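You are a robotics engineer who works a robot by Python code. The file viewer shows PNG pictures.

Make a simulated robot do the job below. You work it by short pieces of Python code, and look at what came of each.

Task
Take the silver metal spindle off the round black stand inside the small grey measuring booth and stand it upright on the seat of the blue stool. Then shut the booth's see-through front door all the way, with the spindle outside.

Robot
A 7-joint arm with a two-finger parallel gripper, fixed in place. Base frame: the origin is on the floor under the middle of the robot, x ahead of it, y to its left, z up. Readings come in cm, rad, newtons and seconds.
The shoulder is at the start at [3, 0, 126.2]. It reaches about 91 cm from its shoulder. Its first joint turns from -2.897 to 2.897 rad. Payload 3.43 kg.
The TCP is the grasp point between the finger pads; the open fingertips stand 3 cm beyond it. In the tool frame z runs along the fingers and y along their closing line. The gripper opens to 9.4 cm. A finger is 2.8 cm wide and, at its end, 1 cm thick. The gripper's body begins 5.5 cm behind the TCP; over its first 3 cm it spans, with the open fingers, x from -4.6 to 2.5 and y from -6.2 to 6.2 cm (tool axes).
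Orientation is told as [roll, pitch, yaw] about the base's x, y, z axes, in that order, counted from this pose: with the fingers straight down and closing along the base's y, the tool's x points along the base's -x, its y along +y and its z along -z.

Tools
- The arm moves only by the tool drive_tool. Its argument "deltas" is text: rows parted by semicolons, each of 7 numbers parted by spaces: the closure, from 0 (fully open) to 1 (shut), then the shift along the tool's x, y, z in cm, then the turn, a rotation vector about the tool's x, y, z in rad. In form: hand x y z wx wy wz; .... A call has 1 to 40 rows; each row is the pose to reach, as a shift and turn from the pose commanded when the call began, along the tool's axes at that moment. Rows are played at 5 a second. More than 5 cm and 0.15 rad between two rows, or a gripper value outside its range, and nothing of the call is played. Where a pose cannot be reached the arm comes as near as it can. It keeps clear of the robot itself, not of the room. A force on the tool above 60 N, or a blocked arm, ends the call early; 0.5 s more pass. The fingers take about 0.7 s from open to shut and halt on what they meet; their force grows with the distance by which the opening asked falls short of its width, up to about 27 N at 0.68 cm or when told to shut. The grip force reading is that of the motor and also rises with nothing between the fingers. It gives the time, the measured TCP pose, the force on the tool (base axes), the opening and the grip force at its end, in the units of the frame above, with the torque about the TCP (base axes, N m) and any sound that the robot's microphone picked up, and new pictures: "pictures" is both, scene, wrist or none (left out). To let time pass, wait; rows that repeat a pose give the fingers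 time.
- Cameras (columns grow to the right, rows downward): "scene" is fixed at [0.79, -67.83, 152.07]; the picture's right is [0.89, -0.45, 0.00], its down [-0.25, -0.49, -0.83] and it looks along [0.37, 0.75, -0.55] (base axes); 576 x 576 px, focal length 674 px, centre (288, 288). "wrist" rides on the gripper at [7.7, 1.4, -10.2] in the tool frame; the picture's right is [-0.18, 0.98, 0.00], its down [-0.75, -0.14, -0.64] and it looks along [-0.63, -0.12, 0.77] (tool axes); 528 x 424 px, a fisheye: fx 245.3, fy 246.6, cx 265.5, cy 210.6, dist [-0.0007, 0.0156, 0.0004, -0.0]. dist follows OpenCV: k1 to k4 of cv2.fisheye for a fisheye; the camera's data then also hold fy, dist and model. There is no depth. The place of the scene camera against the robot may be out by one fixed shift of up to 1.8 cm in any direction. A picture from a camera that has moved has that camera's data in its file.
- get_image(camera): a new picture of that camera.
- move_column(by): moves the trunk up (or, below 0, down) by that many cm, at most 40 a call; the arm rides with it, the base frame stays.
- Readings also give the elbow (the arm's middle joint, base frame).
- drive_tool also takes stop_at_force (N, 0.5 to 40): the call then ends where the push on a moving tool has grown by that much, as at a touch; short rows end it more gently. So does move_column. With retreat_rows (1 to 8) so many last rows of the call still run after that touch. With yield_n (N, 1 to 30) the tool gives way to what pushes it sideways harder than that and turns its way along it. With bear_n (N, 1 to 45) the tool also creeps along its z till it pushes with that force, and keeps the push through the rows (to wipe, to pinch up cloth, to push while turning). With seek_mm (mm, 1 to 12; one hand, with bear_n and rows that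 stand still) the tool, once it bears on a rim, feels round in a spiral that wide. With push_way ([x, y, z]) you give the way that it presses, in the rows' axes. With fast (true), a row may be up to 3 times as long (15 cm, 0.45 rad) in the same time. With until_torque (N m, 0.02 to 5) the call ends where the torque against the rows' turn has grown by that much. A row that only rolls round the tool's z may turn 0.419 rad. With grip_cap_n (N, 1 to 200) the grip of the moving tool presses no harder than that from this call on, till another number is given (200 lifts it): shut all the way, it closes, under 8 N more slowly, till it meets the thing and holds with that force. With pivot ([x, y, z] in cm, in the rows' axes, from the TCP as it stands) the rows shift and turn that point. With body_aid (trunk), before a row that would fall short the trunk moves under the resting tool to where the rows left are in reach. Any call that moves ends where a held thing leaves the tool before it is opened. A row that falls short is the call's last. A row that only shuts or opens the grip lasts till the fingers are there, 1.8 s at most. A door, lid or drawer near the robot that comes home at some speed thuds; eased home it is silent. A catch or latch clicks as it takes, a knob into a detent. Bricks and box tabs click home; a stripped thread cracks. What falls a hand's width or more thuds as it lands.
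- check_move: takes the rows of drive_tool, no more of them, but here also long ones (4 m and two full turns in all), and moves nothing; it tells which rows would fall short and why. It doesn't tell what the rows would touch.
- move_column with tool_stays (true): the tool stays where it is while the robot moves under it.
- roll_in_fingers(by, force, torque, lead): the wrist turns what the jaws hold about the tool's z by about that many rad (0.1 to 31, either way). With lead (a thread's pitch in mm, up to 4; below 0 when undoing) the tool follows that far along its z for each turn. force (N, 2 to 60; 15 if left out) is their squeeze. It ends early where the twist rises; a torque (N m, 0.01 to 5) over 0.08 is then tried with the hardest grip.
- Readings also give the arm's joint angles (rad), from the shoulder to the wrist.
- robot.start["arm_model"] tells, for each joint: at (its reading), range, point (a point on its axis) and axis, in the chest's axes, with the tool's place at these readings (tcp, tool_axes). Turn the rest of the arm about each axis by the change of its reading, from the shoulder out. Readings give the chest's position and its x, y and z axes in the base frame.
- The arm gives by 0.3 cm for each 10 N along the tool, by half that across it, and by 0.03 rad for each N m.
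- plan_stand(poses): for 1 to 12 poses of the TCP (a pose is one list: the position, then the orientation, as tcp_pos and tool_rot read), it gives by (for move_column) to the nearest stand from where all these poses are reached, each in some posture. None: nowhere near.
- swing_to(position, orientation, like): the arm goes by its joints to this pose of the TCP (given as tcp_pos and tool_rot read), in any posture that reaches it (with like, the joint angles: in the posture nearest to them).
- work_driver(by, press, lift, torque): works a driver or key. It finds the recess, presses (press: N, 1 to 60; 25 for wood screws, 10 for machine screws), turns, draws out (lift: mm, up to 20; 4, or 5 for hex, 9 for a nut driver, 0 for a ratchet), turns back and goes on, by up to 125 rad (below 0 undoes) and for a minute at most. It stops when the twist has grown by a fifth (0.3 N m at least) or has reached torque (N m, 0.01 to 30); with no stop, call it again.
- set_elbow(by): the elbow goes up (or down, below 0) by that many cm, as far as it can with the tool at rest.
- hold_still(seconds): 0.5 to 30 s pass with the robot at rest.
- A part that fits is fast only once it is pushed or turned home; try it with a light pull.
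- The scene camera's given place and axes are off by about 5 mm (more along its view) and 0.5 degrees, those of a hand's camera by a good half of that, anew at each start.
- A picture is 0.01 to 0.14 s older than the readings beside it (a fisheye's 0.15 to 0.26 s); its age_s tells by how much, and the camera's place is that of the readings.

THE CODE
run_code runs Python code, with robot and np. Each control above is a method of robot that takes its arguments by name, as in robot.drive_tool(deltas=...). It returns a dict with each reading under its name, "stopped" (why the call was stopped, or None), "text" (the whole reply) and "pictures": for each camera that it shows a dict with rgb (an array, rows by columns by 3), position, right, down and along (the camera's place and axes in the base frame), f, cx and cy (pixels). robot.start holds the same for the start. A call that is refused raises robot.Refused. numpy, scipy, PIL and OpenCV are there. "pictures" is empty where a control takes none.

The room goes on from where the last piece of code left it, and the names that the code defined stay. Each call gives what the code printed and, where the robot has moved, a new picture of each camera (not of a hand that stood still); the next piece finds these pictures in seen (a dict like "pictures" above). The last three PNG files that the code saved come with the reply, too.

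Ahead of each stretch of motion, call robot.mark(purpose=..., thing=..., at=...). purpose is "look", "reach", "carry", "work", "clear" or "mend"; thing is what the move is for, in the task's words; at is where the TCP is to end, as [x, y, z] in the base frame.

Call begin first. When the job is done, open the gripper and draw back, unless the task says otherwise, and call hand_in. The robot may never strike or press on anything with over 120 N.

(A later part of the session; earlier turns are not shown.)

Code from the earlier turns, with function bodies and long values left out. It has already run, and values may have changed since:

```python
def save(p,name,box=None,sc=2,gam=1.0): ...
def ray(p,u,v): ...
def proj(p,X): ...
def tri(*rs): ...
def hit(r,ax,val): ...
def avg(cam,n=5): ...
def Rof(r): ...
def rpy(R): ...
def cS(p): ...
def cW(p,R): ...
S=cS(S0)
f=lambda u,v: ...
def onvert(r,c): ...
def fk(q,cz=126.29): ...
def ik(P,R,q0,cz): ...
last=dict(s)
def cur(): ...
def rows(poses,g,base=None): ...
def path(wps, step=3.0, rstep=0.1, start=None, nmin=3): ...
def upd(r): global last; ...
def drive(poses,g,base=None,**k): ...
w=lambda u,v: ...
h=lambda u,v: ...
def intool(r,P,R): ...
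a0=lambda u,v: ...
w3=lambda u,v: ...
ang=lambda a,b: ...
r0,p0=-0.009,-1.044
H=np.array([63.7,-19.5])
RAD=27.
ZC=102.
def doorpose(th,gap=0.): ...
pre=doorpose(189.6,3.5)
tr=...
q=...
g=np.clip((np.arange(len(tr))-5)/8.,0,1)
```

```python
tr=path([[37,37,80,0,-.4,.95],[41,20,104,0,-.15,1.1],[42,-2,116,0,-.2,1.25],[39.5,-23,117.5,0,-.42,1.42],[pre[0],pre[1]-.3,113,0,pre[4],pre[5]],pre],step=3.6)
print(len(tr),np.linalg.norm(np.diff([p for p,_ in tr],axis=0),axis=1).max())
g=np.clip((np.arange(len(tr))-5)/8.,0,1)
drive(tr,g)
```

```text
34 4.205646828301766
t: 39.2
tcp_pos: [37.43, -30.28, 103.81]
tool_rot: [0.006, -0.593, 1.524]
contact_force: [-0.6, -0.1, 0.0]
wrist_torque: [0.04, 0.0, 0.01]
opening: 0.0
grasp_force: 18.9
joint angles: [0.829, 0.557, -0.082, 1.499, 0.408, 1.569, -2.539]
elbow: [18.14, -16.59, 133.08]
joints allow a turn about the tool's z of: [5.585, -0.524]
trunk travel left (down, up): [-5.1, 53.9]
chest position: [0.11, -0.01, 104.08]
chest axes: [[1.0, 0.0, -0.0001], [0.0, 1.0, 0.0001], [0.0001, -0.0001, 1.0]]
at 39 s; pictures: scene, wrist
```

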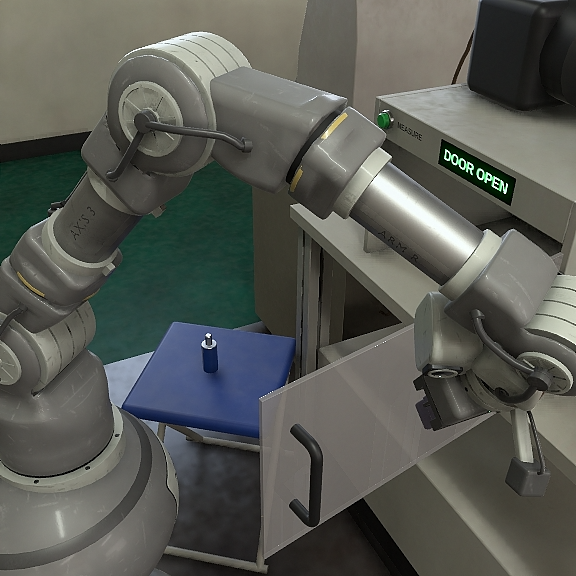

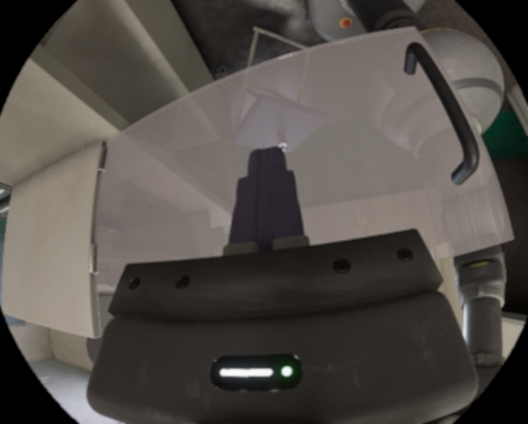

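```python
W8=cW(seen['wrist'],cur()[1]);S8=cS(seen['scene'])
for n,a,b in [('free bot',(264.5,559),(415,28)),('free top',(262,401.5),(514,239)),('hinge lo',(531.5,377.5),(103,156)),('hinge hi',(556.5,287),(94,257)),('handle top',(294,428),(458,178)),('handle bot',(293.5,503),(409,69))]:
    print(n,*tri(ray(S,*a),ray(W8,*b)))
print('bulge',tri(intool(h(275,205),np.array([66.93,9.18,91.53]),Rof([-.007,-1.042,.003])),(lambda P,R,*_:intool(ray(S8,437,330),P,R))(*fk(np.r_[last['joint angles'][:6],.182],104.1))))
q=np.array(last['joint angles'])
for t in range(190,89,-10):
    d=doorpose(t);q,e=ik(np.array(d[:3]),Rof(d[3:]),q,104.1)
    P6,R6,pts,_=fk(np.r_[q[:6],.15],104.1);n=np.array([-np.sin(np.radians(t)),np.cos(np.radians(t))])
    b1=P6+R6@[-9.7,0,-12];b2=P6+R6@[-4.5,4,-12]
    print(t,q,b1,round((b1[:2]-H)@n,1),b2,round((b2[:2]-H)@n,1))
save(S8,'a.png',(380,230,576,510),4,.7)
```

```text
free bot [ 19.35 -26.17  84.55] [0.22 0.22]
free top [ 19.65 -26.34 108.18] [0.21 0.21]
hinge lo [ 63.61 -19.47  88.42] [0.12 0.12]
hinge hi [ 63.77 -19.3  103.47] [0.31 0.31]
handle top [ 23.29 -25.67 102.54] [0.19 0.19]
handle bot [ 23.26 -25.64  91.09] [0.11 0.11]
bulge (array([  0.44,   2.28, -11.  ]), array([6.1, 6.1]))
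190 [ 0.8   0.49 -0.07  1.61  0.42  1.51 -2.53] [ 40.83 -41.27 108.79] 17.5 [ 42.31 -35.99 112.39] 12.5
180 [ 0.77  0.37 -0.07  1.81  0.49  1.4  -2.45] [ 39.2  -36.72 108.77] 17.2 [ 40.74 -31.54 112.49] 12.0
170 [ 0.72  0.27 -0.05  1.97  0.57  1.29 -2.36] [ 38.52 -32.03 108.84] 16.7 [ 40.01 -26.91 112.66] 11.4
160 [ 0.67  0.19 -0.02  2.09  0.66  1.18 -2.25] [ 38.76 -27.35 109.02] 15.9 [ 40.11 -22.24 112.9 ] 10.6
150 [ 0.6   0.14  0.03  2.17  0.76  1.05 -2.13] [ 39.8  -22.91 109.3 ] 14.9 [ 40.96 -17.75 113.18] 9.9
140 [ 0.53  0.11  0.09  2.22  0.86  0.92 -2.  ] [ 41.55 -18.79 109.68] 13.7 [ 42.5  -13.54 113.5 ] 9.1
130 [ 0.46  0.11  0.14  2.22  0.95  0.77 -1.87] [ 43.93 -15.07 110.16] 12.3 [ 44.67  -9.68 113.84] 8.3
120 [ 0.38  0.15  0.19  2.18  1.01  0.62 -1.74] [ 46.88 -11.81 110.75] 10.7 [ 47.39  -6.25 114.2 ] 7.5
110 [ 0.29  0.21  0.21  2.11  1.02  0.49 -1.58] [ 50.37  -9.05 111.51] 9.0 [ 50.59  -3.27 114.61] 6.8
100 [ 0.18  0.29  0.17  2.01  0.97  0.38 -1.39] [ 54.34  -6.76 112.53] 7.0 [ 54.17  -0.72 115.08] 6.1
90 [ 0.04  0.37  0.07  1.88  0.89  0.31 -1.18] [ 58.6   -4.92 113.75] 5.1 [ 57.97   1.37 115.52] 5.7
at 39 s; pictures: a.png
```

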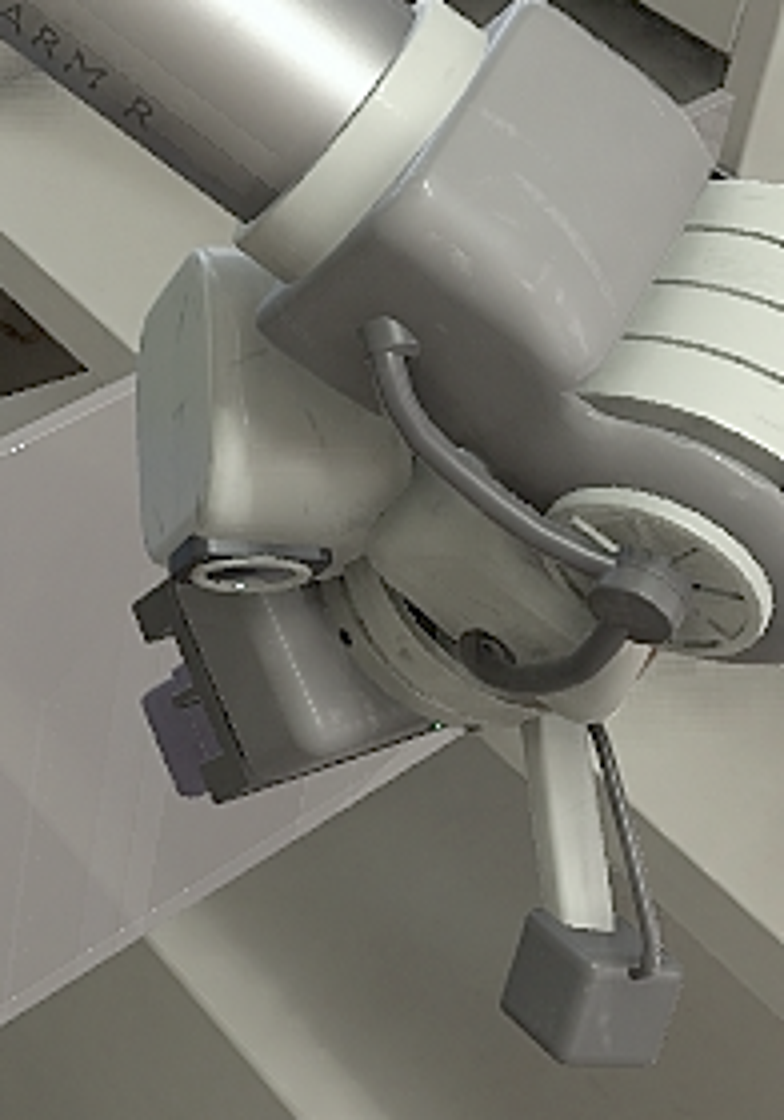

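```python
robot.mark(purpose='work',thing="booth's see-through front door",at=[float(x) for x in doorpose(90)[:3]])
v=np.interp(np.arange(35),[0,6,27,34],[.45,1,1,.25]);ths=189.6-np.cumsum(v)/v.sum()*89.6
L=[doorpose(189.6,gp) for gp in (2.9,2.2,1.45,.7,0)]+[doorpose(t) for t in ths]
ps=[(np.array(d[:3]),Rof(d[3:])) for d in L]
b=(np.array(pre[:3])*.5+cur()[0]*.5,Rof((np.array(pre[3:])+last['tool_rot'])/2))
c=robot.check_move(deltas=rows(ps,1,b));print(c['text'])
if 'every row is in reach' in c['text']: drive(ps,1,base=b)
```

```text
every row is in reach
t: 47.7
tcp_pos: [56.06, 5.63, 103.2]
tool_rot: [0.002, -0.712, 0.529]
contact_force: [0.6, 1.1, 0.5]
wrist_torque: [0.01, -0.03, -0.03]
opening: 0.0
grasp_force: 19.3
joint angles: [0.194, 0.286, 0.188, 2.005, 0.941, 0.377, -1.367]
elbow: [16.52, -2.03, 137.79]
joints allow a turn about the tool's z of: [4.538, -3.491]
trunk travel left (down, up): [-5.1, 53.9]
chest position: [0.11, 0.02, 104.07]
chest axes: [[1.0, 0.0, -0.0001], [0.0, 1.0, -0.0001], [0.0001, 0.0001, 1.0]]
at 48 s; pictures: scene, wrist
```

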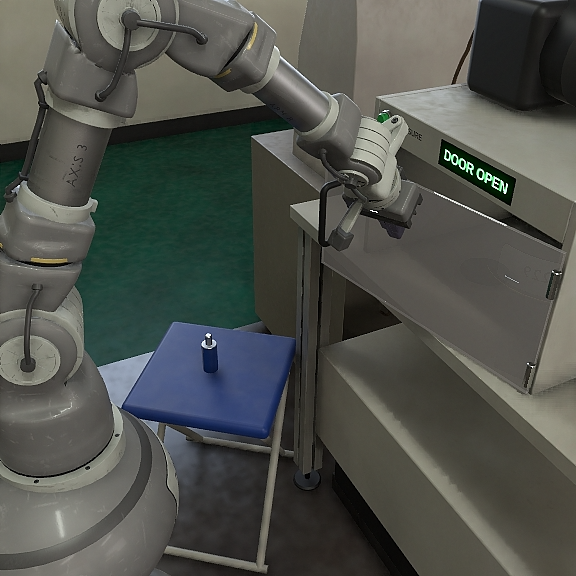

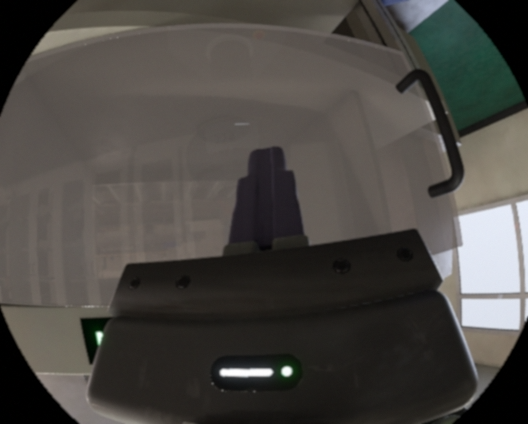

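```python
ths=np.r_[np.arange(99.2,93.9,-.9),np.arange(94,86.4,-.5)]
ps=[(np.array(d[:3]),Rof(d[3:])) for d in map(doorpose,ths)]
drive(ps,1,stop_at_force=8)
```

```text
t: 52.4
tcp_pos: [61.22, 6.24, 103.36]
tool_rot: [0.0, -0.73, 0.392]
contact_force: [-3.9, 0.5, -0.2]
wrist_torque: [-0.01, 0.04, 0.03]
opening: 0.0
grasp_force: 18.8
joint angles: [0.031, 0.379, 0.066, 1.864, 0.827, 0.3, -1.096]
elbow: [20.02, -0.41, 136.8]
joints allow a turn about the tool's z of: [4.363, -3.665]
trunk travel left (down, up): [-5.1, 53.9]
chest position: [0.09, 0.01, 104.08]
chest axes: [[1.0, 0.0, 0.0002], [0.0, 1.0, 0.0], [-0.0002, 0.0, 1.0]]
heard: click
stopped in row 21: the force on the tool changed by as much as was asked; the commanded pose now lies on the row's line, as far along as the tool got
at 52 s; pictures: scene, wrist
```

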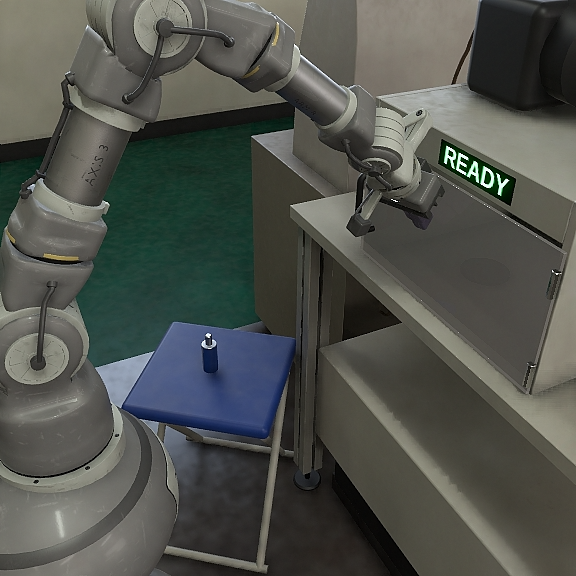

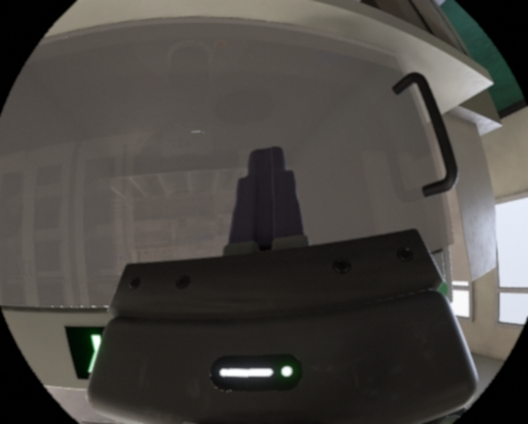

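```python
robot.mark(purpose='clear',thing="booth's see-through front door",at=[46,4,108])
ps=path([[46,4,108,0,-.5,.39]],step=2.5)
drive(ps,np.clip(1-(np.arange(len(ps))-2)/4.,0,1))
S9=robot.get_image(camera='scene');S9=S9['pictures']['scene'] if 'pictures' in S9 else S9
save(S9,'a.png',(330,80,576,410),3.5,.8);save(S9,'b.png',(110,300,310,450),5,.8)
```

```text
t: 54.8
tcp_pos: [46.14, 4.01, 107.82]
tool_rot: [-0.004, -0.51, 0.391]
contact_force: [-0.7, 1.1, 0.4]
wrist_torque: [-0.02, 0.01, -0.03]
opening: 9.35
grasp_force: 0.1
joint angles: [-0.129, -0.009, -0.12, 2.143, 0.346, 0.555, -0.635]
elbow: [6.5, -0.05, 140.84]
joints allow a turn about the tool's z of: [3.491, -2.269]
trunk travel left (down, up): [-5.1, 53.9]
chest position: [0.12, 0.01, 104.07]
chest axes: [[1.0, 0.0, -0.0002], [0.0, 1.0, 0.0], [0.0002, 0.0, 1.0]]
at 55 s; pictures: scene, wrist, a.png, b.png
```

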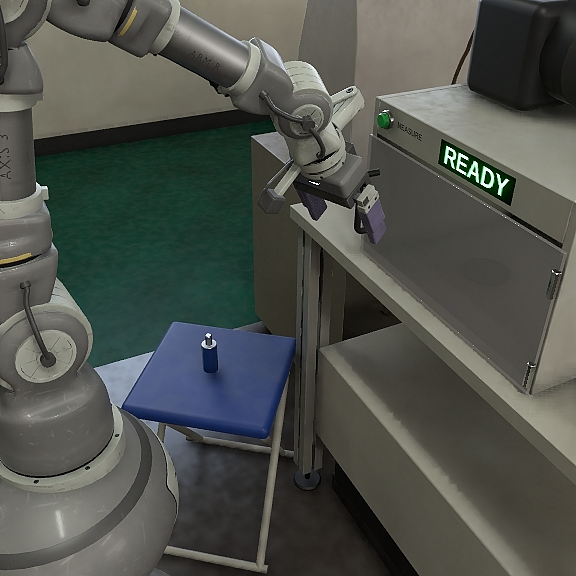

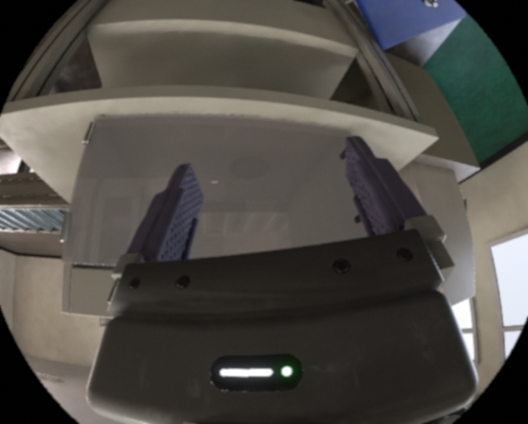

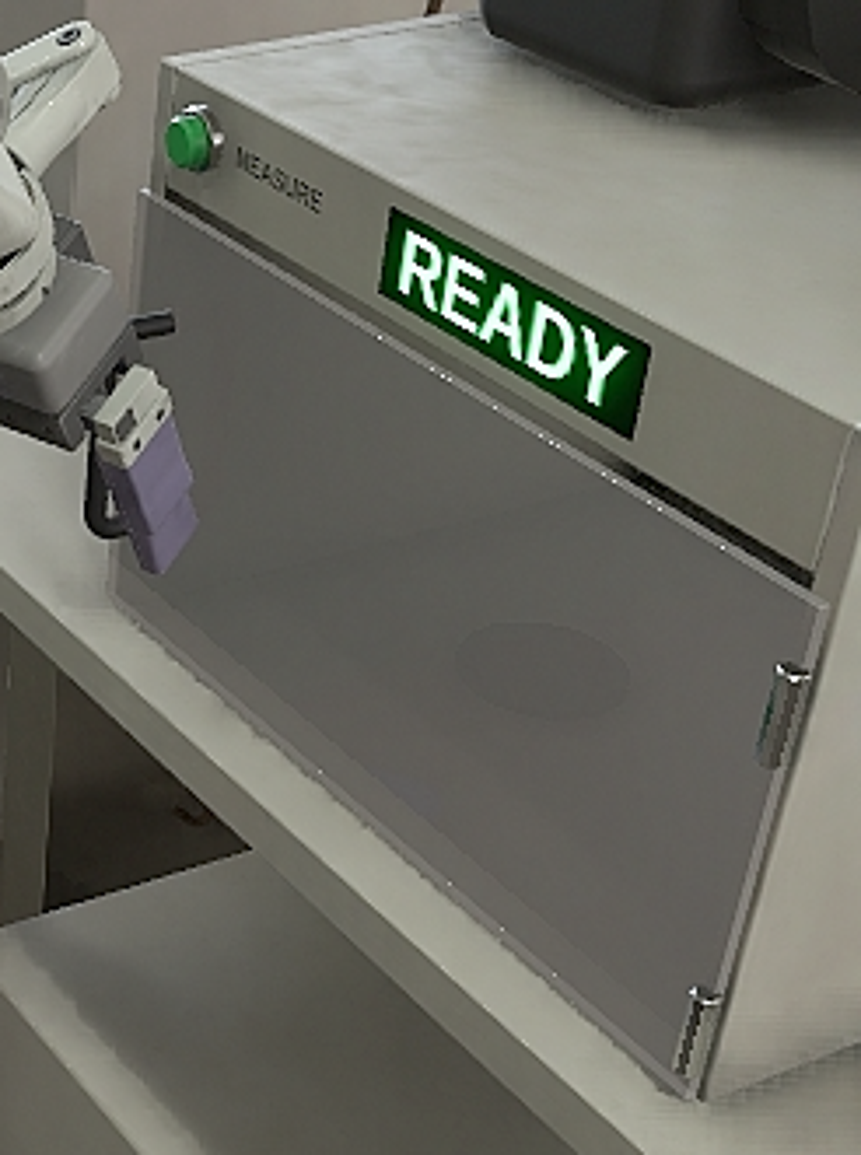

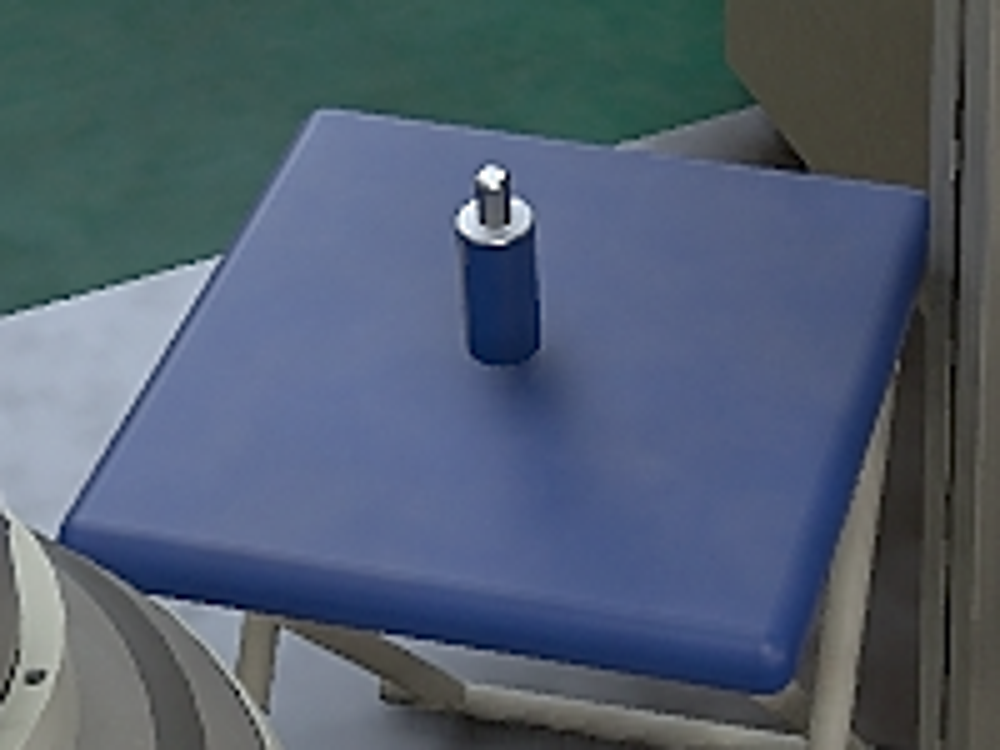

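Request:
hand_in()

```text
Handed in.
```

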